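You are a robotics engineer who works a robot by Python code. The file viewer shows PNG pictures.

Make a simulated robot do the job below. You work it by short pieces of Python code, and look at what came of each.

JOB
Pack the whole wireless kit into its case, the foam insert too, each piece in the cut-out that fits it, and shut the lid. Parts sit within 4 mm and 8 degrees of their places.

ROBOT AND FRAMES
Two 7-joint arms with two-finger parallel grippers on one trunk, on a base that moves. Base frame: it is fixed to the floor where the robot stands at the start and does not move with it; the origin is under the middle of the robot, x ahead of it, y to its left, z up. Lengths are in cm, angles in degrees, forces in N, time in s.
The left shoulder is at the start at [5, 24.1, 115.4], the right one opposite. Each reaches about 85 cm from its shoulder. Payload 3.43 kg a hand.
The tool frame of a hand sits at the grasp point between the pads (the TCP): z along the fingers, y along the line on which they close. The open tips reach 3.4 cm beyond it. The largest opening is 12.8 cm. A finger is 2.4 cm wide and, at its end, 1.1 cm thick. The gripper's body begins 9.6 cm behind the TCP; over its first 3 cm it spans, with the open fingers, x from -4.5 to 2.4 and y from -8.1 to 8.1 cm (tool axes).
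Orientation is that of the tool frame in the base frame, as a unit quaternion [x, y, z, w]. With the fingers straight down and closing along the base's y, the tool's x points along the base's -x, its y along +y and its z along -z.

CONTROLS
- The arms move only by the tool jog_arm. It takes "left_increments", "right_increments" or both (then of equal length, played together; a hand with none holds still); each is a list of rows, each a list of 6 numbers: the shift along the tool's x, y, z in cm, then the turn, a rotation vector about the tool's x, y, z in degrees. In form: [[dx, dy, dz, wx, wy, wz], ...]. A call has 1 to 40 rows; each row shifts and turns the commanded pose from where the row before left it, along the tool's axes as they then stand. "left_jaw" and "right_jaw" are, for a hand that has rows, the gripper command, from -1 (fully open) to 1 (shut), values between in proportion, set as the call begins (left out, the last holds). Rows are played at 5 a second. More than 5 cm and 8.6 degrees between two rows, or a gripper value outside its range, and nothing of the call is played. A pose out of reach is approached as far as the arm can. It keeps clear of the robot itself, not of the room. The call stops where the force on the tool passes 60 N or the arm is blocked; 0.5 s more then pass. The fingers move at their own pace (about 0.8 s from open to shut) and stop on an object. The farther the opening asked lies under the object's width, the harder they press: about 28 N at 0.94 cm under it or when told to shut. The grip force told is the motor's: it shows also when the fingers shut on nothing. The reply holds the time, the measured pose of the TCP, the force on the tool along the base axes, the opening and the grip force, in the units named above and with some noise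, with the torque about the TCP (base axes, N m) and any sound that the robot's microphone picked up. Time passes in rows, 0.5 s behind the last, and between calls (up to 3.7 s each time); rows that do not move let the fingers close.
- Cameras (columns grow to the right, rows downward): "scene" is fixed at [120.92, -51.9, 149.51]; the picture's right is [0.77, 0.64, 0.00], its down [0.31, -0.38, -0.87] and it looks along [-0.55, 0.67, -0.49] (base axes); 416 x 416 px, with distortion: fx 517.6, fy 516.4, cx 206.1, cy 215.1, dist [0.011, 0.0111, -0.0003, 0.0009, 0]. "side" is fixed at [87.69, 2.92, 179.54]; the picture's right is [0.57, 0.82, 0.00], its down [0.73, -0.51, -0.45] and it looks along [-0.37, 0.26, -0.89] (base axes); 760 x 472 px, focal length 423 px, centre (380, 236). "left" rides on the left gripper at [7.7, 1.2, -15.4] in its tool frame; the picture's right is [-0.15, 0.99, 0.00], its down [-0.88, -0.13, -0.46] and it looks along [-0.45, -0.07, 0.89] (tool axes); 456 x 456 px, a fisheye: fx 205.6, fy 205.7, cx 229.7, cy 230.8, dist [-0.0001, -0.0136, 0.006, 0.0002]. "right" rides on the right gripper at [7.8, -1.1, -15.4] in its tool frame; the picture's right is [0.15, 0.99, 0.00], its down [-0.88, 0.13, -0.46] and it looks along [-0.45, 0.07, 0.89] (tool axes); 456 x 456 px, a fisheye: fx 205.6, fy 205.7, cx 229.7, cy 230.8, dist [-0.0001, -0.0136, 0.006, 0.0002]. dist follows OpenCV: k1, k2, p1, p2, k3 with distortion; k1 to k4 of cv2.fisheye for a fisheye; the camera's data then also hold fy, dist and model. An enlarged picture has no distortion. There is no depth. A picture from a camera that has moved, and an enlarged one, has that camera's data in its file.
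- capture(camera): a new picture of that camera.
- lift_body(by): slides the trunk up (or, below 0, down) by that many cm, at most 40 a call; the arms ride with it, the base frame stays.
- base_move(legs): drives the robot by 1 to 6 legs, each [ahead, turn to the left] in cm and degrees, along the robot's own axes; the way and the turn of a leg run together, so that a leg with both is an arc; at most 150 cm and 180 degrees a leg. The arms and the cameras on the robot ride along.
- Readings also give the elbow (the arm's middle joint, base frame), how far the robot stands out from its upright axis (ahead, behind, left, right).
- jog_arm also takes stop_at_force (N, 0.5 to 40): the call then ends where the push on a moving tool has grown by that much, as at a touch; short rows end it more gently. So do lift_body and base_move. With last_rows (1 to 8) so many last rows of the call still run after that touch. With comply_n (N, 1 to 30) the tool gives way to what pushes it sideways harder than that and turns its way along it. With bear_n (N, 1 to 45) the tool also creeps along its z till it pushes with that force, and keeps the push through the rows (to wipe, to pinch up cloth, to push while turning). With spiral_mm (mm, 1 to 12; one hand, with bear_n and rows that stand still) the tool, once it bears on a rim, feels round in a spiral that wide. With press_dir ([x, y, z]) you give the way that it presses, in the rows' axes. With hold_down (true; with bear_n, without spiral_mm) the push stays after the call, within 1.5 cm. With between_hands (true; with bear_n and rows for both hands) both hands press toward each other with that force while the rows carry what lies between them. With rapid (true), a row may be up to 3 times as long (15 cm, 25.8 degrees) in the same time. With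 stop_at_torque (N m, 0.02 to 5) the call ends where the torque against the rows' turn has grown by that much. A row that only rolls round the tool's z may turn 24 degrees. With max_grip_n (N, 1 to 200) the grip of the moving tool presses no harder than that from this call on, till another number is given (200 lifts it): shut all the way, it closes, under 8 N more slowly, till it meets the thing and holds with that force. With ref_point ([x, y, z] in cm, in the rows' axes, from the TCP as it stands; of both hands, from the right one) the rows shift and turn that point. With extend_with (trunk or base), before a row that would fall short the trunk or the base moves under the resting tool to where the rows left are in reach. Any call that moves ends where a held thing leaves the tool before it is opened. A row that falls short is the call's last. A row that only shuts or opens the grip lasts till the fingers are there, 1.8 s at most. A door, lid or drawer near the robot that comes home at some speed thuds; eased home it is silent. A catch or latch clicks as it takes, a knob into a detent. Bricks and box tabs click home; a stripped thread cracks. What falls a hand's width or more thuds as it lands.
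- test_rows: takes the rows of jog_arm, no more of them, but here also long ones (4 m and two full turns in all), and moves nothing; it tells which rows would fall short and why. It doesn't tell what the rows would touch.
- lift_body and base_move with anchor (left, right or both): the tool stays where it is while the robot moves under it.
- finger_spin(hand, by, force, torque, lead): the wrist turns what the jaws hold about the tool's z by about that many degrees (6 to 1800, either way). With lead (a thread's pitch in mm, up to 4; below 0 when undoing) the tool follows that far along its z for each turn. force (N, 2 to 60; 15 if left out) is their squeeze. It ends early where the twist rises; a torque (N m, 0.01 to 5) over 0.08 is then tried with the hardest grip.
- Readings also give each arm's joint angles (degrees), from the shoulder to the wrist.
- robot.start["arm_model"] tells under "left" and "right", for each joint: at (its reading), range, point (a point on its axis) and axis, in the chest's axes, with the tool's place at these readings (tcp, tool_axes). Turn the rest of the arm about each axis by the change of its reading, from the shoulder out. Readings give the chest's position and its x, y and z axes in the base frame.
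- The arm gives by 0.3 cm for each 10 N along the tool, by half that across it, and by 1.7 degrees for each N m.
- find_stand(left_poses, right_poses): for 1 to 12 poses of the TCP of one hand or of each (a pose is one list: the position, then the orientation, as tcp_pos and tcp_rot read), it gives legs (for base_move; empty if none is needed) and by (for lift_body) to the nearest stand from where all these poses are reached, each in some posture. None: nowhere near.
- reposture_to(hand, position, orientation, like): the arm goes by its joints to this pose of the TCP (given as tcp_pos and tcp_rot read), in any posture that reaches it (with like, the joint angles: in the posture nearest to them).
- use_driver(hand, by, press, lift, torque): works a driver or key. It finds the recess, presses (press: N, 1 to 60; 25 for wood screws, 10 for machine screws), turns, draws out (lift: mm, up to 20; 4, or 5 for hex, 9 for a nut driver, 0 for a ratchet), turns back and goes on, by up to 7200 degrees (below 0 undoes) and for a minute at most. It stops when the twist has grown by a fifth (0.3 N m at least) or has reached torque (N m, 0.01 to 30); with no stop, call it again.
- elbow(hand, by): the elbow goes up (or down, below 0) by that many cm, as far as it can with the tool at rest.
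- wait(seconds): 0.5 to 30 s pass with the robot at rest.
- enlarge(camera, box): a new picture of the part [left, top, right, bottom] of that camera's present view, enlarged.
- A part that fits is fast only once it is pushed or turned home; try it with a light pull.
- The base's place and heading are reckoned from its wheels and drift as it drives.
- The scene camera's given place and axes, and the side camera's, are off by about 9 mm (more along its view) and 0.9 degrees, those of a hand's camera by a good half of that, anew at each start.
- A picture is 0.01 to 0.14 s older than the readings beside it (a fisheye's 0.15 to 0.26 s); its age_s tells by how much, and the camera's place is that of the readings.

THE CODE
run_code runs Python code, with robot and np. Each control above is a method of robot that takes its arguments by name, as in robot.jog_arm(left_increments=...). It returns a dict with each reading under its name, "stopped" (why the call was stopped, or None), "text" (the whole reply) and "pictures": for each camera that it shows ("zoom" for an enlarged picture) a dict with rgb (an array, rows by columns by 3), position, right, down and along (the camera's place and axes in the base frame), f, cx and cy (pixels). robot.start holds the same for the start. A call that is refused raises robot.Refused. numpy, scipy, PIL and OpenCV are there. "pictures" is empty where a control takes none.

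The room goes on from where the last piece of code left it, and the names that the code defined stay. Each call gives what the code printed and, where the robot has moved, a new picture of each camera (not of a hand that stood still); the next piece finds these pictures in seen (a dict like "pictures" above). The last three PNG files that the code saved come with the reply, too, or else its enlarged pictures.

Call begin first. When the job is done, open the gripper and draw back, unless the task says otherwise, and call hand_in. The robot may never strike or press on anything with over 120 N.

Request:
begin()

```text
The code runs in /workdir/runs/start0.
t: 0.0
left_tcp_pos: [32.62, 35.86, 110.76]
left_tcp_rot: [-0.001, 1.0, 0.0, 0.0]
left_wrist_force: [0.6, 0.4, 0.2]
left_moment: [0.04, 0.01, 0.0]
left_opening: 12.81
left_grasp_force: 0.0
left_joint angles: [2.7, 122.5, 16.7, 116.4, 127.4, -91.1, 30.9]
left_elbow: [6.29, 50.08, 132.49]
right_tcp_pos: [37.23, 0.17, 110.88]
right_tcp_rot: [0.0, 1.0, 0.0, 0.0]
right_wrist_force: [0.6, 0.2, -0.5]
right_moment: [0.02, -0.03, -0.02]
right_opening: 12.79
right_grasp_force: 0.0
right_joint angles: [123.2, 12.9, -92.9, 93.6, -57.4, 92.6, -99.4]
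right_elbow: [30.63, -29.17, 132.21]
trunk travel left (down, up): [-32.5, 7.6]
robot x, y, heading: [0.11, -0.15, -0.1]
stands out: [41.8, 28.0, 57.4, 34.4]
chest position: [-0.04, -0.03, 115.28]
chest axes: [[1.0, 0.0, 0.0], [0.0, 1.0, 0.0], [0.0, 0.0, 1.0]]
at 0 s; pictures: scene, right, left, side
```

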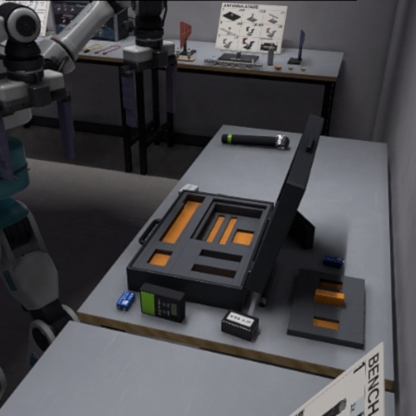

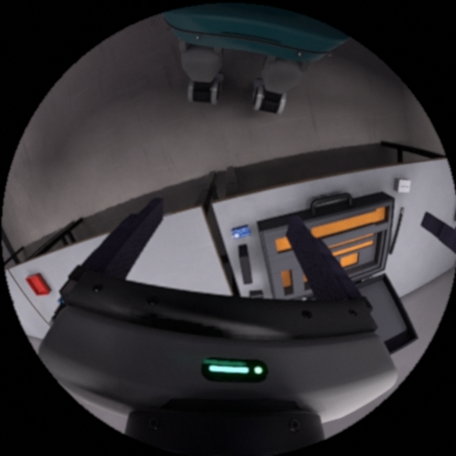

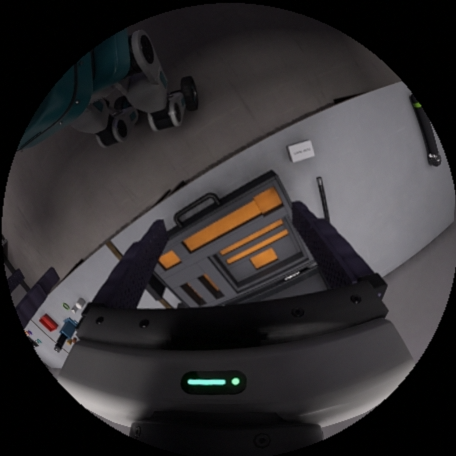

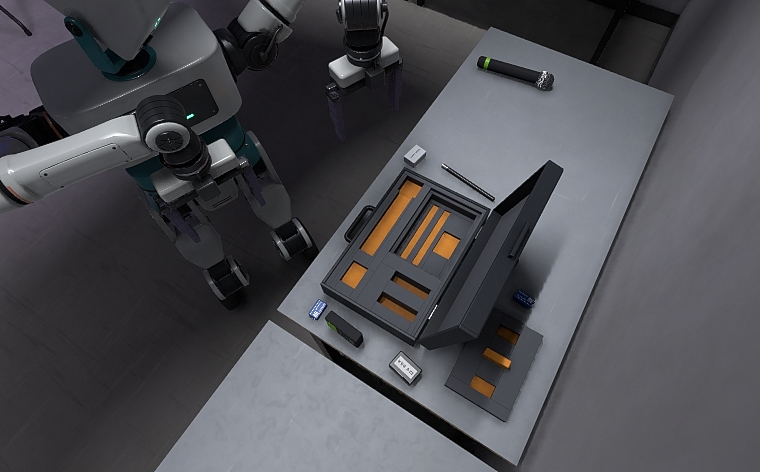

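```python
print(robot.start.keys())
for k,v in robot.start.items():
    if k!='pictures': print(k,v)
for c,p in robot.start['pictures'].items():
    print(c,{k:(v if k!='rgb' else v.shape) for k,v in p.items()})
r=robot.enlarge(camera='side',box=[290,130,560,430])
print(r['text'])
print({k:(v if k!='rgb' else v.shape) for k,v in r['pictures']['zoom'].items()})
r=robot.enlarge(camera='scene',box=[100,150,380,400])
r=robot.enlarge(camera='side',box=[390,20,590,220])
```

```text
dict_keys(['stopped', 'text', 't', 'left_tcp_pos', 'left_tcp_rot', 'left_wrist_force', 'left_moment', 'left_opening', 'left_grasp_force', 'left_joint angles', 'left_elbow', 'right_tcp_pos', 'right_tcp_rot', 'right_wrist_force', 'right_moment', 'right_opening', 'right_grasp_force', 'right_joint angles', 'right_elbow', 'trunk travel left (down, up)', 'robot x, y, heading', 'stands out', 'chest position', 'chest axes', 'pictures', 'arm_model'])
stopped None
text t: 0.0
left_tcp_pos: [32.62, 35.86, 110.76]
left_tcp_rot: [-0.001, 1.0, 0.0, 0.0]
left_wrist_force: [0.6, 0.4, 0.2]
left_moment: [0.04, 0.01, 0.0]
left_opening: 12.81
left_grasp_force: 0.0
left_joint angles: [2.7, 122.5, 16.7, 116.4, 127.4, -91.1, 30.9]
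left_elbow: [6.29, 50.08, 132.49]
right_tcp_pos: [37.23, 0.17, 110.88]
right_tcp_rot: [0.0, 1.0, 0.0, 0.0]
right_wrist_force: [0.6, 0.2, -0.5]
right_moment: [0.02, -0.03, -0.02]
right_opening: 12.79
right_grasp_force: 0.0
right_joint angles: [123.2, 12.9, -92.9, 93.6, -57.4, 92.6, -99.4]
right_elbow: [30.63, -29.17, 132.21]
trunk travel left (down, up): [-32.5, 7.6]
robot x, y, heading: [0.11, -0.15, -0.1]
stands out: [41.8, 28.0, 57.4, 34.4]
chest position: [-0.04, -0.03, 115.28]
chest axes: [[1.0, 0.0, 0.0], [0.0, 1.0, 0.0], [0.0, 0.0, 1.0]]
t 0.0
left_tcp_pos [32.62, 35.86, 110.76]
left_tcp_rot [-0.001, 1.0, 0.0, 0.0]
left_wrist_force [0.6, 0.4, 0.2]
left_moment [0.04, 0.01, 0.0]
left_opening 12.81
left_grasp_force 0.0
left_joint angles [2.7, 122.5, 16.7, 116.4, 127.4, -91.1, 30.9]
left_elbow [6.29, 50.08, 132.49]
right_tcp_pos [37.23, 0.17, 110.88]
right_tcp_rot [0.0, 1.0, 0.0, 0.0]
right_wrist_force [0.6, 0.2, -0.5]
right_moment [0.02, -0.03, -0.02]
right_opening 12.79
right_grasp_force 0.0
right_joint angles [123.2, 12.9, -92.9, 93.6, -57.4, 92.6, -99.4]
right_elbow [30.63, -29.17, 132.21]
trunk travel left (down, up) [-32.5, 7.6]
robot x, y, heading [0.11, -0.15, -0.1]
stands out [41.8, 28.0, 57.4, 34.4]
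chest position [-0.04, -0.03, 115.28]
chest axes [[1.0, 0.0, 0.0], [0.0, 1.0, 0.0], [0.0, 0.0, 1.0]]
arm_model {'left': {'at': [2.72, 122.47, 16.67, 116.36, 127.41, -91.06, 30.93], 'range': [[-66.0, 170.0], [-23.0, 147.0], [-147.0, 147.0], [2.0, 144.0], [-164.0, 164.0], [-115.0, 115.0], [-172.0, 172.0]], 'point': [[5.0, 17.68, 0.0], [5.0, 24.12, 0.0], [4.76, 31.96, 4.99], [6.1, 49.96, 17.2], [15.14, 46.42, 18.6], [32.65, 35.96, 18.99], [32.65, 35.96, 13.49]], 'axis': [[0.0, -1.0, 0.0], [0.9989, 0.0, 0.0474], [0.0255, -0.8437, -0.5362], [0.3249, 0.5142, -0.7937], [-0.8584, 0.5126, -0.0192], [-0.5127, -0.8586, -0.0006], [-0.001, -0.0001, 1.0]], 'slides': [False, False, False, False, False, False, False], 'tcp': [32.67, 35.96, -4.61], 'tool_axes': [[-1.0, -0.0014, -0.001], [-0.0014, 1.0, 0.0001], [0.001, 0.0001, -1.0]]}, 'right': {'at': [123.19, 12.9, -92.94, 93.58, -57.45, 92.61, -99.4], 'range': [[-66.0, 170.0], [-23.0, 147.0], [-147.0, 147.0], [2.0, 144.0], [-164.0, 164.0], [-115.0, 115.0], [-172.0, 172.0]], 'point': [[5.0, -17.67, 0.0], [5.0, -24.11, 0.0], [12.59, -26.19, 4.96], [30.72, -29.09, 16.7], [33.94, -19.95, 18.21], [37.27, 0.15, 19.14], [37.27, 0.15, 13.64]], 'axis': [[0.0, -1.0, 0.0], [0.5474, 0.0, -0.8368], [0.8157, -0.2232, 0.5336], [-0.5371, 0.05, 0.842], [0.1633, 0.9855, 0.0456], [-0.9865, 0.1635, 0.0], [0.0, 0.0, -1.0]], 'slides': [False, False, False, False, False, False, False], 'tcp': [37.27, 0.15, -4.46], 'tool_axes': [[-1.0, 0.0001, 0.0], [0.0001, 1.0, 0.0], [0.0, 0.0, -1.0]]}}
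scene {'position': array([120.92, -51.9 , 149.51]), 'right': array([0.7719, 0.6358, 0.    ]), 'down': array([ 0.314 , -0.3812, -0.8695]), 'along': array([-0.5528,  0.6712, -0.4939]), 'f': 517.6, 'cx': 206.1, 'cy': 215.1, 'fy': 516.4, 'dist': array([ 0.011 ,  0.0111, -0.0003,  0.0009,  0.    ]), 'model': 'radial', 'age_s': 0.032, 'rgb': (416, 416, 3)}
right {'position': array([ 29.39,  -0.95, 126.31]), 'right': array([-1.469e-01,  9.891e-01, -1.000e-04]), 'down': array([0.8813, 0.1309, 0.4541]), 'along': array([ 0.4492,  0.0666, -0.891 ]), 'f': 205.6, 'cx': 229.7, 'cy': 230.8, 'fy': 205.7, 'dist': array([-0.0001, -0.0136,  0.006 ,  0.0002]), 'model': 'fisheye', 'age_s': 0.221, 'rgb': (456, 456, 3)}
left {'position': array([ 24.88,  37.24, 126.01]), 'right': array([1.442e-01, 9.895e-01, 4.000e-04]), 'down': array([ 0.8802, -0.1284,  0.457 ]), 'along': array([ 0.4523, -0.0656, -0.8895]), 'f': 205.6, 'cx': 229.7, 'cy': 230.8, 'fy': 205.7, 'dist': array([-0.0001, -0.0136,  0.006 ,  0.0002]), 'model': 'fisheye', 'age_s': 0.191, 'rgb': (456, 456, 3)}
side {'position': array([ 87.69,   2.92, 179.54]), 'right': array([0.5705, 0.8213, 0.    ]), 'down': array([ 0.7322, -0.5086, -0.4531]), 'along': array([-0.3722,  0.2585, -0.8914]), 'f': 423.3, 'cx': 380.0, 'cy': 236.0, 'age_s': 0.04, 'rgb': (472, 760, 3)}
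1.57 times; it has an f, cx and cy of its own
{'position': array([ 87.69,   2.92, 179.54]), 'right': array([0.5705, 0.8213, 0.    ]), 'down': array([ 0.7322, -0.5086, -0.4531]), 'along': array([-0.3722,  0.2585, -0.8914]), 'f': 666.0, 'cx': 309.2, 'cy': 166.8, 'age_s': 0.04, 'rgb': (472, 760, 3)}
at 0 s; pictures: 002_zoom.png, 003_zoom.png, 004_zoom.png
```

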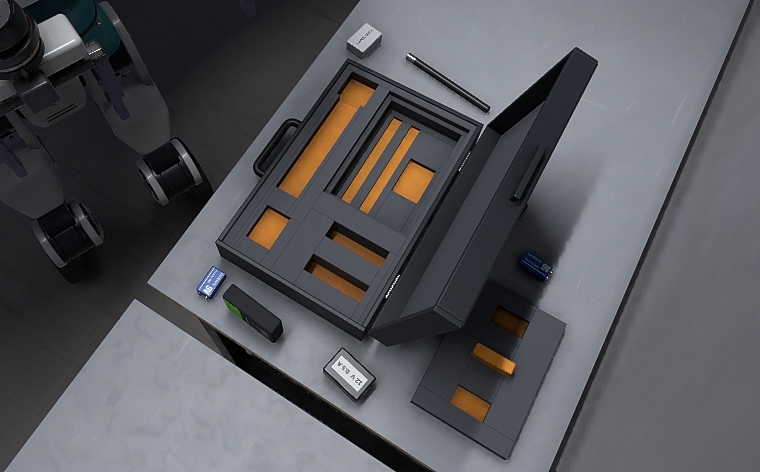

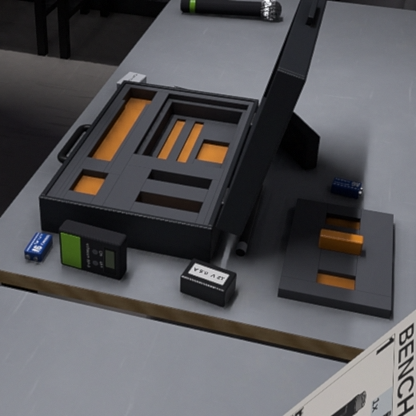

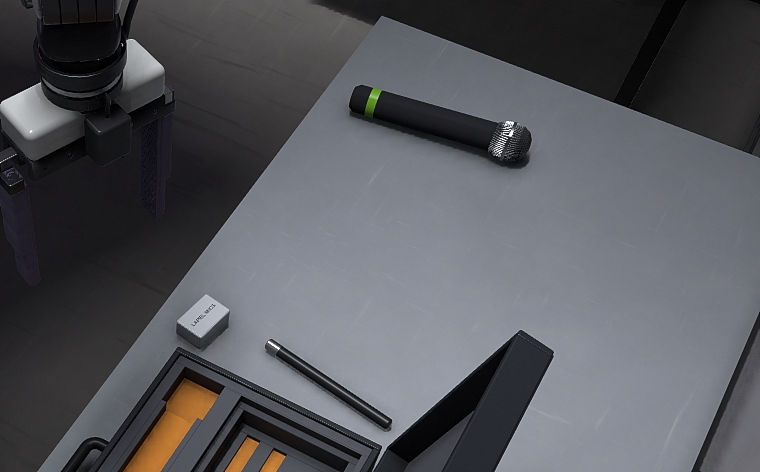

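```python
r=robot.enlarge(camera='scene',box=[230,190,380,350])
r=robot.enlarge(camera='side',box=[330,160,500,350])
r=robot.enlarge(camera='scene',box=[110,170,280,340])
```

```text
at 0 s; pictures: 005_zoom.png, 006_zoom.png, 007_zoom.png
```

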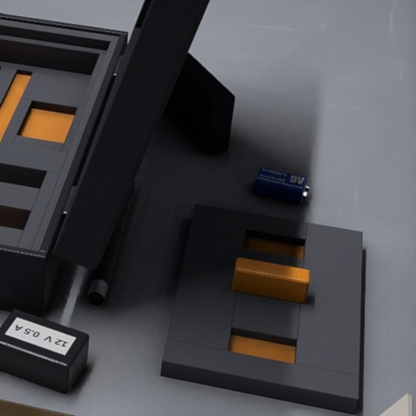

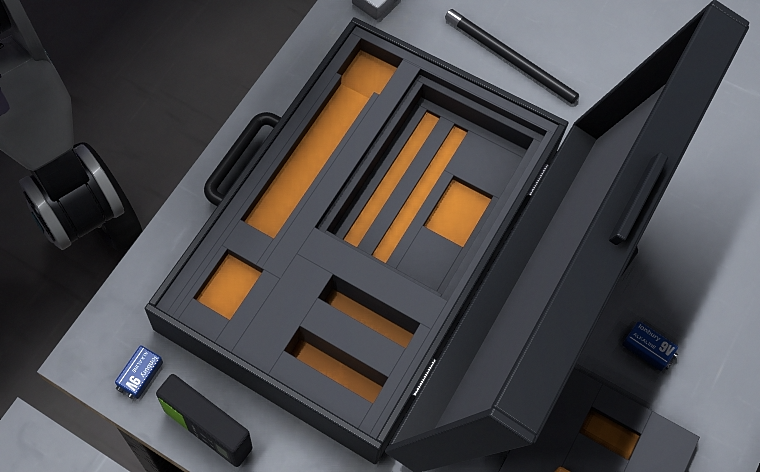

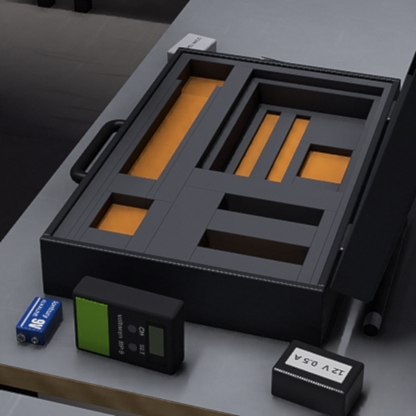

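```python
import cv2, os
from PIL import Image, ImageDraw
from scipy.spatial.transform import Rotation as Rot
from scipy.optimize import least_squares
np.set_printoptions(precision=2,suppress=True,linewidth=150)
def camR(p): return np.array([p['right'],p['down'],p['along']],float)
def ray(p,uv):
    uv=np.array(uv,float).reshape(-1,1,2)
    K=np.array([[p['f'],0,p['cx']],[0,p.get('fy',p['f']),p['cy']],[0,0,1]],float)
    m=p.get('model')
    if m=='fisheye':
        x=(uv[:,0,0]-K[0,2])/K[0,0]; y=(uv[:,0,1]-K[1,2])/K[1,1]
        rd=np.hypot(x,y)+1e-12; th=rd.copy(); k=p['dist']
        for _ in range(20):
            th=rd/(1+k[0]*th**2+k[1]*th**4+k[2]*th**6+k[3]*th**8)
        d=np.c_[np.sin(th)*x/rd,np.sin(th)*y/rd,np.cos(th)]
    else:
        n=cv2.undistortPoints(uv,K,np.array(p['dist'],float) if m else None).reshape(-1,2)
        d=np.c_[n,np.ones(len(n))]
    d=d@camR(p); d/=np.linalg.norm(d,axis=1)[:,None]
    return d
def proj(p,X):
    X=np.array(X,float).reshape(-1,3); c=(X-np.array(p['position']))@camR(p).T
    m=p.get('model'); fx=p['f']; fy=p.get('fy',fx)
    if m=='fisheye':
        r=np.hypot(c[:,0],c[:,1])+1e-12; th=np.arctan2(r,c[:,2]); k=p['dist']
        td=th*(1+k[0]*th**2+k[1]*th**4+k[2]*th**6+k[3]*th**8)
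        return np.c_[p['cx']+fx*td*c[:,0]/r,p['cy']+fy*td*c[:,1]/r]
    x=c[:,0]/c[:,2]; y=c[:,1]/c[:,2]
    if m:
        k1,k2,p1,p2,k3=p['dist']; r2=x*x+y*y; s=1+k1*r2+k2*r2**2+k3*r2**3
        x,y=x*s+2*p1*x*y+p2*(r2+2*x*x),y*s+p1*(r2+2*y*y)+2*p2*x*y
    return np.c_[p['cx']+fx*x,p['cy']+fy*y]
def onz(p,uv,z):
    d=ray(p,uv); o=np.array(p['position'],float)
    return o+d*((z-o[2])/d[:,2])[:,None]
def tri(*obs):
    A=np.zeros((3,3));b=np.zeros(3);L=[]
    for p,uv in obs:
        d=ray(p,uv)[0];o=np.array(p['position'],float);M=np.eye(3)-np.outer(d,d);A+=M;b+=M@o;L.append((M,o))
    X=np.linalg.solve(A,b)
    return X,[round(float(np.linalg.norm(M@(X-o))),2) for M,o in L]
S0=robot.start['pictures']
print(os.listdir('.'))
sc,sd=S0['scene'],S0['side']
for n,a,b in [('table near-right corner',(77,313),(277,309)),('table far-left near',(223,125),(489,28)),('table far-left far',(387,143),(674,94)),('case corner FR',(127,266),(321,284)),('mic head',(283,142),(545,80)),('bat1',(126,299),(318,309)),('psu',(240,320),(405,367)),('insert handle',(330,294),(497,357)),('bat2',(334,260),(524,297)),('lid top',(322,117),(562,168))]:
    print(n,tri((sc,a),(sd,b)))
```

```text
['now.json', '.link', '.new', '.mark', '.shown', 'printed.txt', 'pics']
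table near-right corner (array([44.84, -1.27, 74.87]), [1.61, 1.61])
table far-left near (array([ -5.75, 115.52,  74.23]), [1.5, 1.5])
table far-left far (array([ 54.1 , 146.47,  72.2 ]), [1.87, 1.87])
case corner FR (array([48.4 , 10.86, 82.41]), [1.57, 1.57])
mic head (array([ 26.51, 111.42,  76.06]), [1.54, 1.54])
bat1 (array([51.47,  7.25, 76.9 ]), [1.64, 1.64])
psu (array([75.39, 16.79, 77.94]), [1.55, 1.55])
insert handle (array([85.86, 35.71, 78.6 ]), [1.54, 1.54])
bat2 (array([78.5 , 52.61, 75.44]), [1.53, 1.53])
lid top (array([ 65.  ,  63.53, 107.05]), [1.28, 1.28])
at 0 s; pictures: none, as the robot has not moved
```

```python
r=robot.enlarge(camera='side',box=[20,0,400,380])
r=robot.enlarge(camera='right',box=[100,0,400,260])
print({k:(v if k!='rgb' else v.shape) for k,v in r['pictures']['zoom'].items()})
r=robot.enlarge(camera='left',box=[20,20,320,300])
```

```text
{'position': array([ 29.39,  -0.95, 126.31]), 'right': array([-0.15,  0.99, -0.  ]), 'down': array([0.88, 0.13, 0.45]), 'along': array([ 0.45,  0.07, -0.89]), 'f': 106.3, 'cx': 227.8, 'cy': 227.8, 'age_s': 0.221, 'rgb': (456, 456, 3)}
at 0 s; pictures: 008_zoom.png, 009_zoom.png, 010_zoom.png
```

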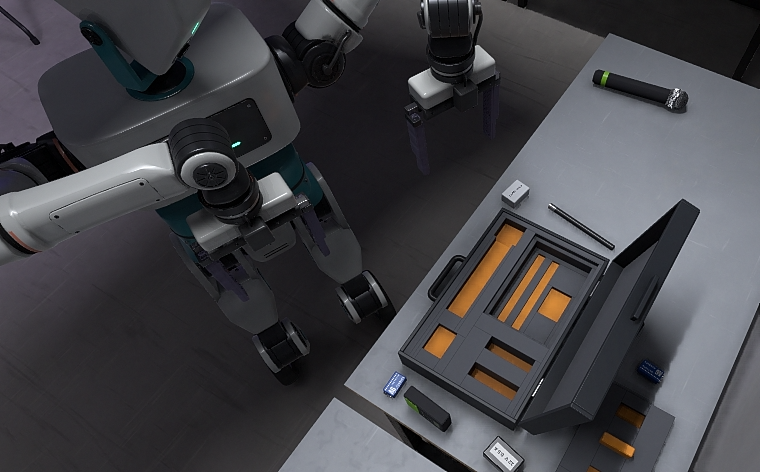

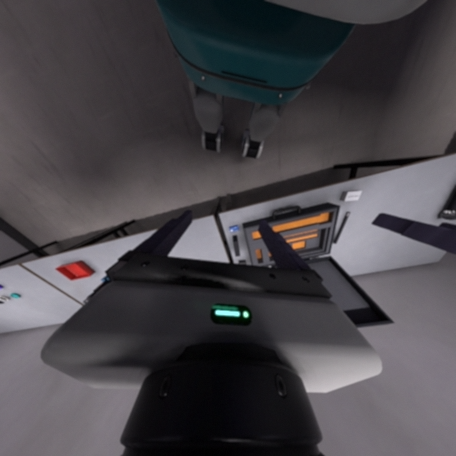

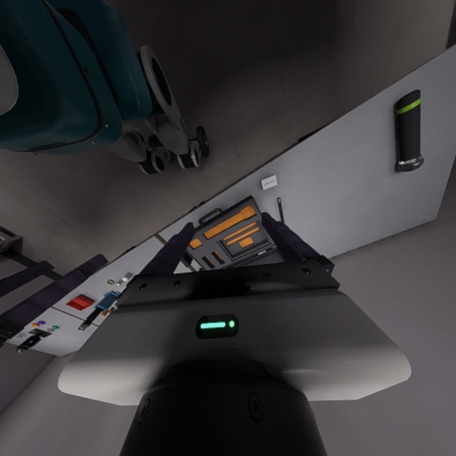

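```python
ST={'r':robot.start}
def upd(r):
    ST['r']=r; return r
def pose(h,r=None):
    r=r or ST['r']
    return np.array(r[h+'_tcp_pos'],float),Rot.from_quat(r[h+'_tcp_rot'])
def brief(r=None,hs=('left','right')):
    r=r or ST['r']
    for h in hs:
        p,R=pose(h,r)
        print(h,'p',p,'z',R.as_matrix()[:,2],'y',R.as_matrix()[:,1],'F',r[h+'_wrist_force'],'open',r[h+'_opening'],'g',r[h+'_grasp_force'],'q',r[h+'_joint angles'],'elb',r[h+'_elbow'])
    print('t',r['t'],'stopped',r['stopped'],'base',r['robot x, y, heading'],'chest',r['chest position'],'out',r['stands out'])
R0=Rot.from_quat([0,1,0,0])
def ori(yaw,pitch=0,roll=0):
    # yaw about base z; pitch>0: fingers lean forward (along yaw direction); roll>0: fingers lean to the left
    return Rot.from_euler('z',yaw,degrees=True)*Rot.from_euler('y',-pitch,degrees=True)*Rot.from_euler('x',roll,degrees=True)*R0
def rows_between(p0,Ra,p1,Rb,step=3.0,astep=6.0,n=None):
    d=np.array(p1,float)-p0; w=(Ra.inv()*Rb).as_rotvec()
    if n is None: n=int(max(1,np.ceil(np.linalg.norm(d)/step),np.ceil(np.degrees(np.linalg.norm(w))/astep)))
    rows=[];R=Ra
    for i in range(n):
        rows.append(list(R.inv().apply(d/n))+list(np.degrees(w/n)))
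        R=R*Rot.from_rotvec(w/n)
    return [[float(x) for x in r] for r in rows]
r=upd(robot.lift_body(by=6)); print(r['text'])
r=upd(robot.base_move(legs=[[0,23.4]])); print(r['text'])
```

```text
t: 1.3
left_tcp_pos: [32.7, 35.94, 116.62]
left_tcp_rot: [-0.001, 1.0, 0.0, -0.001]
left_wrist_force: [0.5, -0.1, -0.2]
left_moment: [-0.02, 0.04, 0.0]
left_opening: 12.81
left_grasp_force: 0.1
left_joint angles: [2.7, 122.4, 16.6, 116.5, 127.3, -91.0, 31.0]
left_elbow: [6.2, 49.96, 138.39]
right_tcp_pos: [37.22, 0.08, 116.81]
right_tcp_rot: [0.0, 1.0, 0.0, 0.0]
right_wrist_force: [-0.2, 0.0, 0.4]
right_moment: [-0.01, 0.0, 0.0]
right_opening: 12.79
right_grasp_force: 0.0
right_joint angles: [123.1, 12.9, -92.9, 93.6, -57.6, 92.6, -99.4]
right_elbow: [30.8, -29.02, 138.13]
trunk travel left (down, up): [-38.5, 1.6]
robot x, y, heading: [0.11, -0.15, -0.1]
stands out: [41.8, 28.0, 57.4, 34.4]
chest position: [0.01, -0.12, 121.42]
chest axes: [[1.0, 0.0, -0.0002], [0.0, 1.0, 0.0], [0.0002, 0.0, 1.0]]
t: 3.1
left_tcp_pos: [15.8, 45.89, 116.73]
left_tcp_rot: [-0.204, 0.979, 0.0, 0.001]
left_wrist_force: [0.1, -0.4, 0.5]
left_moment: [0.0, -0.02, 0.01]
left_opening: 12.81
left_grasp_force: 0.0
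left_joint angles: [2.6, 122.5, 16.7, 116.4, 127.4, -90.9, 31.0]
left_elbow: [-14.25, 48.47, 138.85]
right_tcp_pos: [34.27, 14.94, 116.82]
right_tcp_rot: [-0.203, 0.979, 0.0, 0.0]
right_wrist_force: [-0.4, -0.3, 0.9]
right_moment: [0.04, 0.02, 0.0]
right_opening: 12.79
right_grasp_force: 0.1
right_joint angles: [123.1, 12.9, -92.9, 93.5, -57.6, 92.7, -99.4]
right_elbow: [39.85, -14.53, 138.2]
trunk travel left (down, up): [-38.5, 1.6]
robot x, y, heading: [-0.2, -0.01, 23.4]
stands out: [41.8, 28.0, 57.3, 34.4]
chest position: [0.02, -0.15, 121.42]
chest axes: [[0.9176, 0.3975, -0.0002], [-0.3975, 0.9176, 0.0004], [0.0003, -0.0003, 1.0]]
at 3 s; pictures: scene, right, left, side
```

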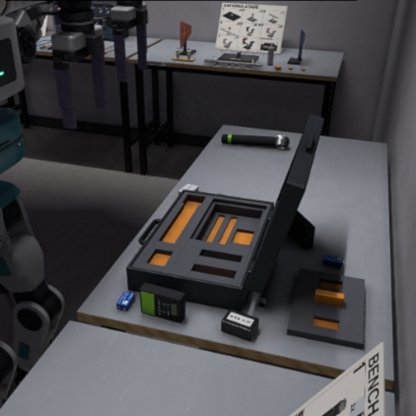

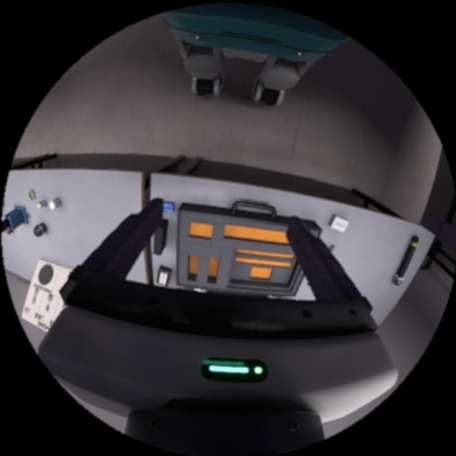

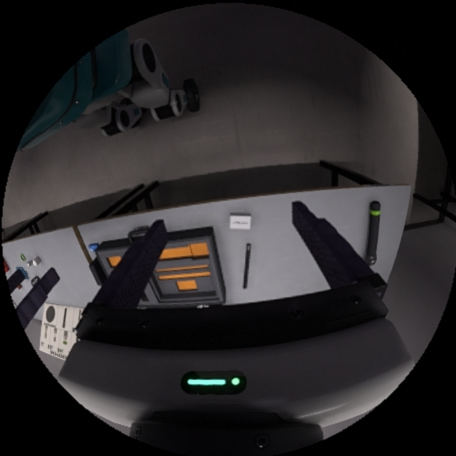

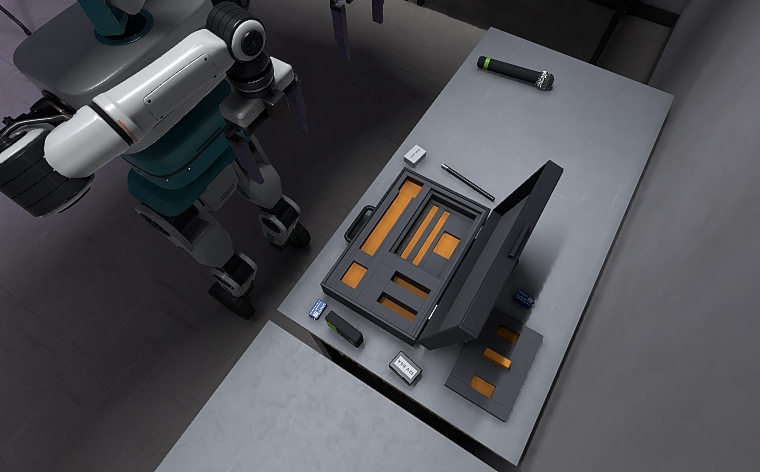

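```python
TH=23.4
RT=Rot.from_euler('z',TH,degrees=True)   # table frame -> base frame
def T(p): return RT.inv().apply(np.array(p,float))
def B(p): return RT.apply(np.array(p,float))
def camT(p):
    q=dict(p)
    for k in ('position','right','down','along'): q[k]=T(p[k])
    return q
def pose(h,r=None):
    r=r or ST['r']
    return T(r[h+'_tcp_pos']),RT.inv()*Rot.from_quat(r[h+'_tcp_rot'])
def brief(r=None,hs=('left','right')):
    r=r or ST['r']
    if isinstance(hs,str): hs=(hs,)
    for h in hs:
        p,R=pose(h,r)
        print(h,'p',p,'z',R.as_matrix()[:,2],'y',R.as_matrix()[:,1],'F',T(r[h+'_wrist_force']),'open',r[h+'_opening'],'g',r[h+'_grasp_force'],'q',r[h+'_joint angles'],'elb',T(r[h+'_elbow']))
    b=r['robot x, y, heading']
    print('t',r['t'],'stopped',r['stopped'],'base',T([b[0],b[1],0])[:2],round(b[2]-TH,2),'chest',T(r['chest position']),'out',r['stands out'])
def ortho(p,z,u0,u1,v0,v1,s=10,grid=5):
    # top view at height z: rows = -u (far at top), cols = -v (left at left)
    us=np.arange(u1,u0,-1/s); vs=np.arange(v1,v0,-1/s)
    U,V=np.meshgrid(us,vs,indexing='ij')
    uv=proj(p,np.c_[U.ravel(),V.ravel(),np.full(U.size,z)]).reshape(*U.shape,2).astype(np.float32)
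    im=cv2.remap(p['rgb'],uv[...,0],uv[...,1],cv2.INTER_CUBIC)
    return im
def gam(im,g=0.6): return (255*(im/255.)**g).astype(np.uint8)
def save(n,im): Image.fromarray(im).save(n+'.png')
def up(im,k=2): return cv2.resize(im,None,fx=k,fy=k,interpolation=cv2.INTER_CUBIC)
brief()
a=robot.enlarge(camera='side',box=[90,90,330,330])['pictures']['zoom']
b=robot.enlarge(camera='scene',box=[0,60,200,416])['pictures']['zoom']
save('a',gam(a['rgb']));save('b',up(gam(b['rgb'])));save('c',up(gam(seen['right']['rgb'])))
A1=camT(a);B1=camT(b);C1=camT(seen['right']);L1=camT(seen['left'])
```

```text
left p [ 32.73  35.84 116.73] z [ 0. -0. -1.] y [-0.  1. -0.] F [-0.07 -0.41  0.5 ] open 12.81 g 0.0 q [2.6, 122.5, 16.7, 116.4, 127.4, -90.9, 31.0] elb [  6.17  50.14 138.85]
right p [ 37.38   0.1  116.82] z [ 0.  0. -1.] y [-0.  1.  0.] F [-0.49 -0.12  0.9 ] open 12.79 g 0.1 q [123.1, 12.9, -92.9, 93.5, -57.6, 92.7, -99.4] elb [ 30.8  -29.16 138.2 ]
t 3.1 stopped None base [-0.19  0.07] 0.0 chest [ -0.04  -0.15 121.42] out [41.8, 28.0, 57.3, 34.4]
at 3 s; pictures: a.png, b.png, c.png
```

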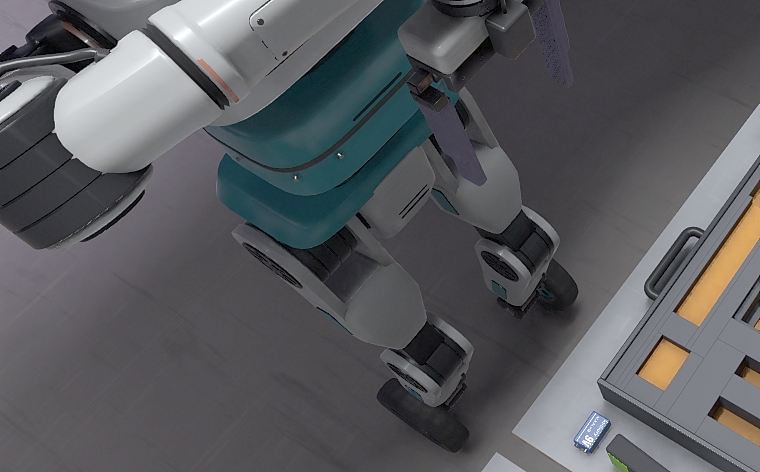

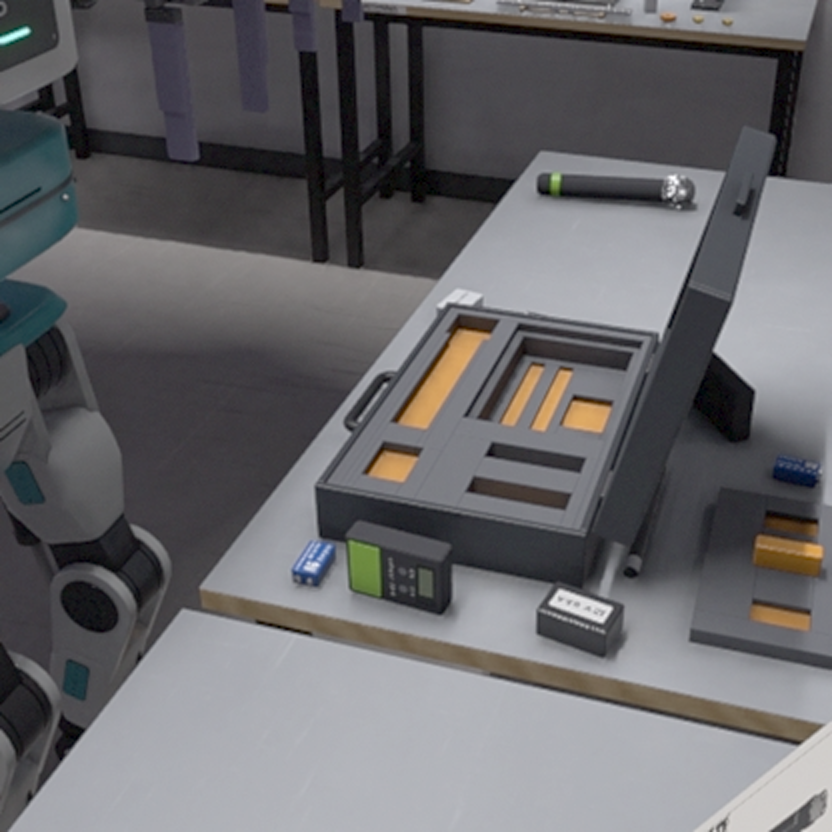

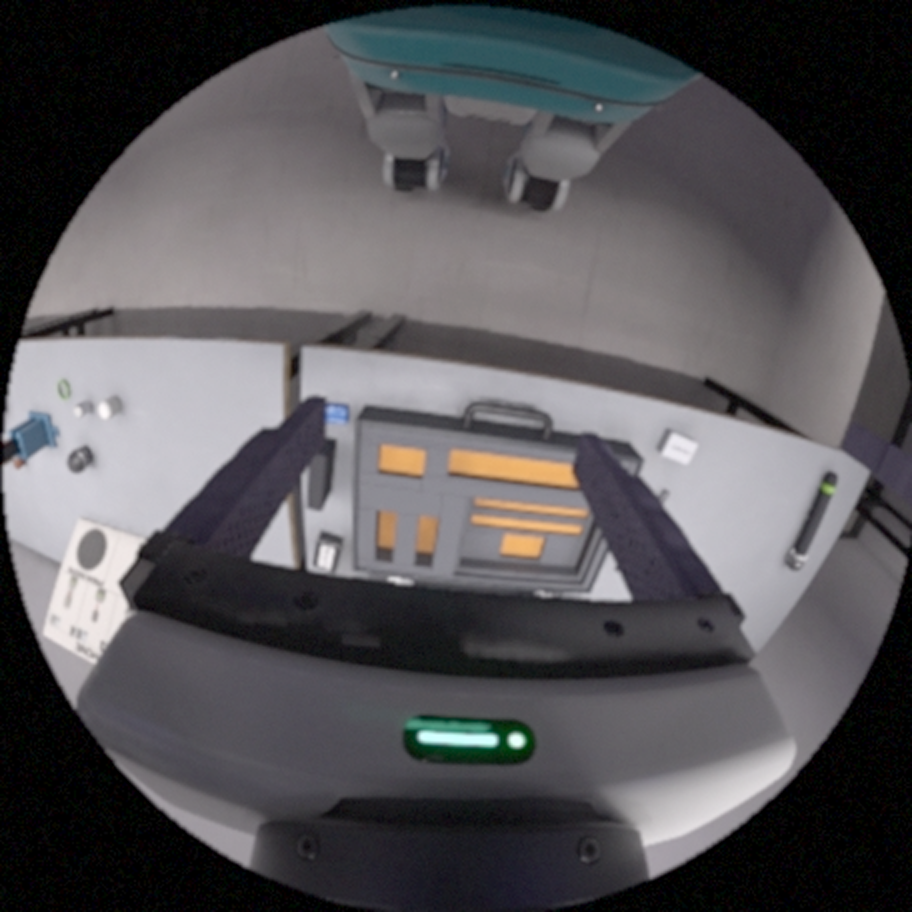

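```python
for n,o in [('screw R',[(A1,(297,177)),(C1,(395/2,75/2))]),('screw L',[(A1,(341,155)),(C1,(599/2,107/2))]),('screwL b',[(B1,(67/2,196/2)),(C1,(599/2,107/2))]),
 ('knee R',[(A1,(432,352)),(C1,(410/2,173/2))]),('knee L',[(A1,(527,238)),(C1,(541/2,193/2))]),
 ('table corner',[(A1,(513,432)),(C1,(302/2,348/2))]),('table corner',[(B1,(201/2,588/2)),(C1,(302/2,348/2))]),
 ('lapel',[(L1,(240,222)),(C1,(680/2,448/2))]),('mic green',[(L1,(375,211)),(C1,(829/2,488/2))]),('table corner L',[(L1,(410,185)),(C1,(842/2,448/2))])]:
    print(n,tri(*o))
```

```text
screw R (array([10.92, -9.69, 97.04]), [1.29, 1.29])
screw L (array([10.95,  2.11, 96.  ]), [6.66, 6.66])
screwL b (array([ 13.59,   7.14, 101.49]), [0.66, 0.66])
knee R (array([ 12.18, -12.27,  49.99]), [1.09, 1.09])
knee L (array([12.13, 13.47, 49.63]), [1.34, 1.34])
table corner (array([ 43.09, -19.93,  78.52]), [1.17, 1.17])
table corner (array([ 41.76, -21.48,  78.19]), [0.86, 0.86])
lapel (array([48.66, 36.44, 80.27]), [0.23, 0.23])
mic green (array([50.76, 81.14, 80.14]), [0.16, 0.16])
table corner L (array([ 52.22, 137.72,  43.98]), [2.75, 2.75])
at 3 s; pictures: none, as the robot has not moved
```

```python
r=upd(robot.base_move(legs=[[0,38],[23,0],[0,-38]])); brief()
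```

```text
left p [ 51.13  50.2  116.77] z [-0.  0. -1.] y [0.01 1.   0.  ] F [ 0.48 -0.65  1.  ] open 12.81 g 0.0 q [2.5, 122.5, 16.7, 116.3, 127.4, -91.0, 30.9] elb [ 24.31  64.13 138.38]
right p [ 55.32  14.38 116.75] z [ 0.  0. -1.] y [0.01 1.   0.  ] F [-1.22  0.96 -0.8 ] open 12.79 g 0.1 q [123.0, 12.9, -92.8, 93.6, -57.6, 92.7, -99.4] elb [ 48.53 -15.06 137.96]
t 8.6 stopped None base [18.05 14.47] -0.6 chest [ 18.09  14.51 121.49] out [41.8, 28.0, 57.4, 34.4]
at 9 s; pictures: scene, right, left, side
```

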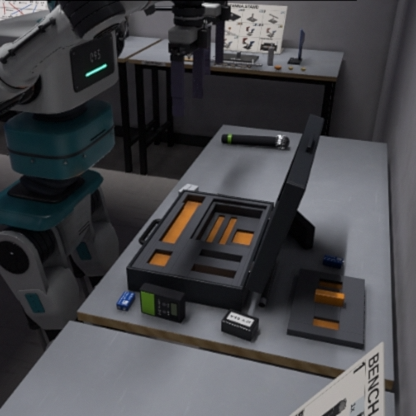

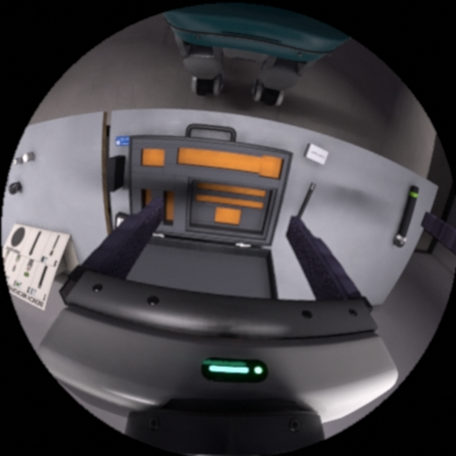

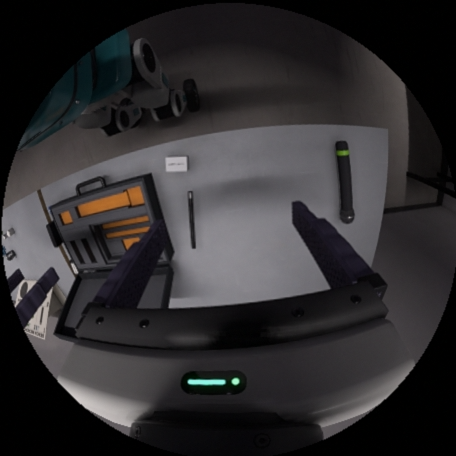

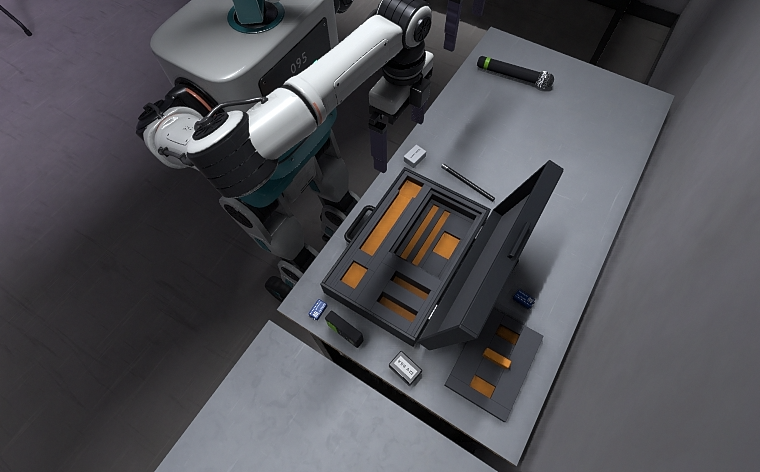

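```python
AM=robot.start['arm_model']
def fk(h,q,chest=None):
    m=AM[h]; R=Rot.identity(); t=np.zeros(3); pts=[]
    for i in range(7):
        a=np.array(m['axis'][i]); p=np.array(m['point'][i]); pts.append(R.apply(p)+t)
        Ri=Rot.from_rotvec(a/np.linalg.norm(a)*np.radians(q[i]-m['at'][i]))
        t=R.apply(p-Ri.apply(p))+t; R=R*Ri
    P=R.apply(m['tcp'])+t; Rt=R*Rot.from_matrix(np.array(m['tool_axes']).T)
    r=ST['r']
    if chest is None: cp=T(r['chest position']); cR=RT.inv()*Rot.from_matrix(np.array(r['chest axes']).T)
    else: cp=np.array(chest,float); cR=Rot.identity()
    return cR.apply(P)+cp,cR*Rt,cR.apply(np.array(pts))+cp
for h in ('left','right'):
    P,R,pts=fk(h,ST['r'][h+'_joint angles']); print(P,pose(h)[0],np.degrees((R.inv()*pose(h)[1]).magnitude()),pts[3])
def state(t=0.5): return upd(robot.wait(seconds=t))
def jog(h,rows,jaw=None,**kw):
    a={h+'_increments':rows}
    if jaw is not None: a[h+'_jaw']=float(jaw)
    return upd(robot.jog_arm(**a,**kw))
def test(h,p,R):
    p0,Ra=pose(h); rows=rows_between(p0,Ra,p,R,4,8)
    return robot.test_rows(**{h+'_increments':rows[:40]})
def move(h,p=None,R=None,step=3.0,astep=6.0,jaw=None,fix=0,**kw):
    p0,Ra=pose(h)
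    p=p0 if p is None else np.array(p,float); R=Ra if R is None else R
    rows=rows_between(p0,Ra,p,R,step,astep)
    while rows:
        r=jog(h,rows[:40],jaw,**kw); rows=rows[40:]
        if r['stopped']: print('STOP',r['stopped']); return r
    for i in range(fix):
        p0,Ra=pose(h)
        if np.linalg.norm(p0-p)>1.5: break
        r=jog(h,rows_between(p0,Ra,p,R,n=1))
    p0,Ra=pose(h); e=np.linalg.norm(p0-p); ea=np.degrees((Ra.inv()*R).magnitude())
    if e>0.4 or ea>1.2: print('MISS',p0-p,ea)
    return r
print(test('right',[56,6,103],ori(0)))
```

```text
[ 51.02  50.26 116.81] [ 51.13  50.2  116.77] 0.09181641622035829 [ 24.57  64.42 138.69]
[ 55.36  14.43 116.98] [ 55.32  14.38 116.75] 0.1665511534633993 [ 48.68 -14.77 138.11]
{'stopped': None, 'text': 'every row is in reach', 'every row is in reach': '', 'pictures': {}}
at 9 s; pictures: scene, side
```

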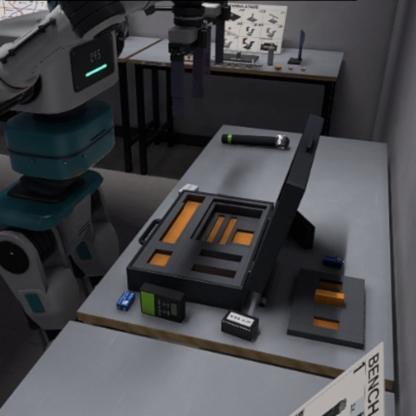

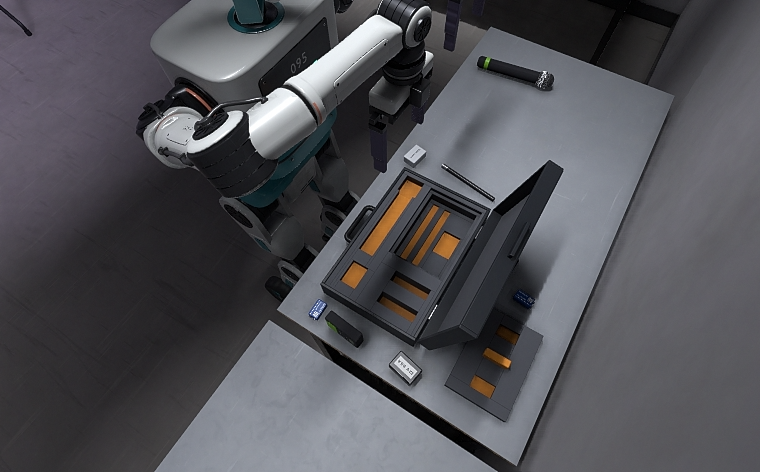

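```python
def zoomat(cam,X,half):
    # enlarged picture around table-frame point X; half = half box size in px
    if cam in('left','right'):
        P,R=pose(cam); m=MOUNT[cam]
        p=dict(robot.start['pictures'][cam]); p['position']=P+R.apply(m[0]); A=R.apply(m[1]); p['right'],p['down'],p['along']=A
        W=H=456
    else:
        p=camT(robot.start['pictures'][cam]); H,W=p['rgb'].shape[:2]
    c=proj(p,X)[0]
    box=[int(max(0,c[0]-half)),int(max(0,c[1]-half)),int(min(W,c[0]+half)),int(min(H,c[1]+half))]
    z=camT(robot.enlarge(camera=cam,box=box)['pictures']['zoom']); z['cam']=cam
    return z
MOUNT={}
for h in ('left','right'):
    p=camT(robot.start['pictures'][h]); P,R=pose(h,robot.start)
    MOUNT[h]=(R.inv().apply(p['position']-P),R.inv().apply(camR(p))); print(h,MOUNT[h])
move('right',[64,10,103],ori(0)); brief(hs='right')
z1=zoomat('right',[62,10,84],95); print(z1['f'],z1['position'])
save('a',up(gam(z1['rgb'],0.7)))
```

```text
left (array([  7.74,   1.4 , -15.25]), array([[-0.15,  0.99, -0.  ],
       [-0.88, -0.13, -0.46],
       [-0.45, -0.07,  0.89]]))
right (array([  7.84,  -1.12, -15.43]), array([[ 0.15,  0.99,  0.  ],
       [-0.88,  0.13, -0.45],
       [-0.45,  0.07,  0.89]]))
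right p [ 64.11  10.08 103.11] z [-0.  0. -1.] y [-0.  1.  0.] F [-0.55  1.    0.2 ] open 12.79 g 0.0 q [107.7, 17.0, -103.8, 89.8, -72.6, 82.1, -111.0] elb [ 51.94 -16.91 130.16]
t 10.3 stopped None base [18.05 14.46] -0.6 chest [ 18.11  14.38 121.58] out [50.6, 28.0, 57.4, 37.7]
350.2 [ 56.38   8.93 118.4 ]
at 10 s; pictures: scene, right, side, a.png
```

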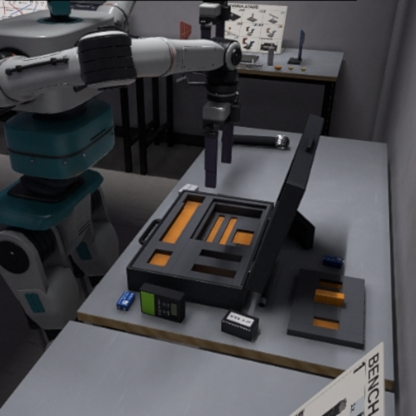

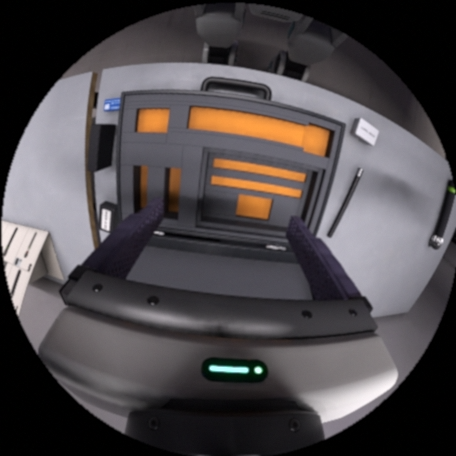

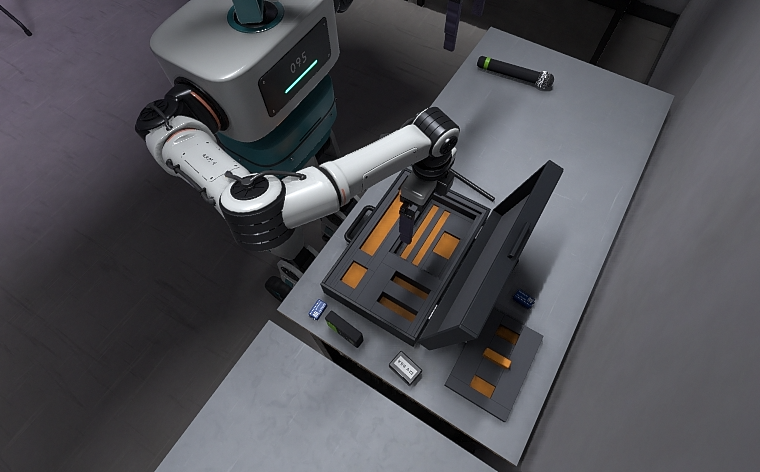

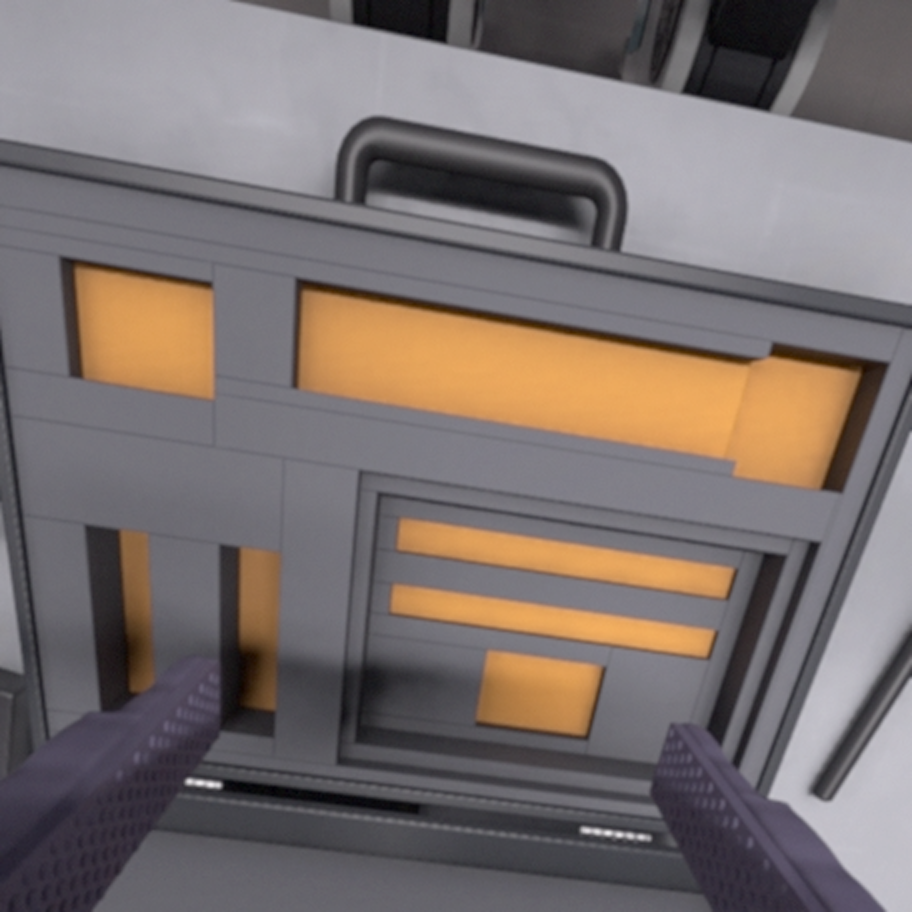

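```python
def avgpose(h,n=6):
    Ps=[];Qs=[]
    for i in range(n):
        r=state(); P,R=pose(h,r); Ps.append(P); Qs.append(R.as_quat())
    return np.mean(Ps,0),Rot.from_quat(Qs).mean(),np.std(Ps,0)
P,R,sdv=avgpose('right',10); print(P,R.as_quat(),sdv)
def setcam(z,mount=None):
    m=mount or MOUNT[z['cam']]; P,R=z['tool']
    z=dict(z); z['position']=P+R.apply(m[0]); z['right'],z['down'],z['along']=R.apply(m[1]); return z
def look(h,targets,n=4):
    P,R,_=avgpose(h,n); out=[]
    for X,half in targets:
        z=zoomat(h,X,half); z['tool']=(P,R); out.append(setcam(z))
    return out
VR=[]
VR+=look('right',[([56,0,84],60),([56,20,84],60),([68,0,84],55),([68,20,84],55)])
poses=[([58,0,100],ori(0,10)),([62,4,102],ori(50,0)),([62,16,104],ori(90,0)),([60,2,103],ori(-45,0))]
for p,R in poses: print(test('right',p,R)['text'])
save('a',np.hstack([gam(ortho(v,84,44,80,-14,36,s=12),0.7) for v in VR[:2]]))
```

```text
[ 64.13  10.07 103.1 ] [ 0. -1. -0.  0.] [0. 0. 0.]
every row is in reach
every row is in reach
right hand would fall short: row 10, 11, 12 (row 10: joint 7 at its end (1 is at the shoulder); short by 0.4 cm and 6.0 degrees; another posture of the arm reaches the last pose; with extend_with the robot looks for a place from which the rows are in reach)
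every row is in reach
at 17 s; pictures: scene, side, a.png
```

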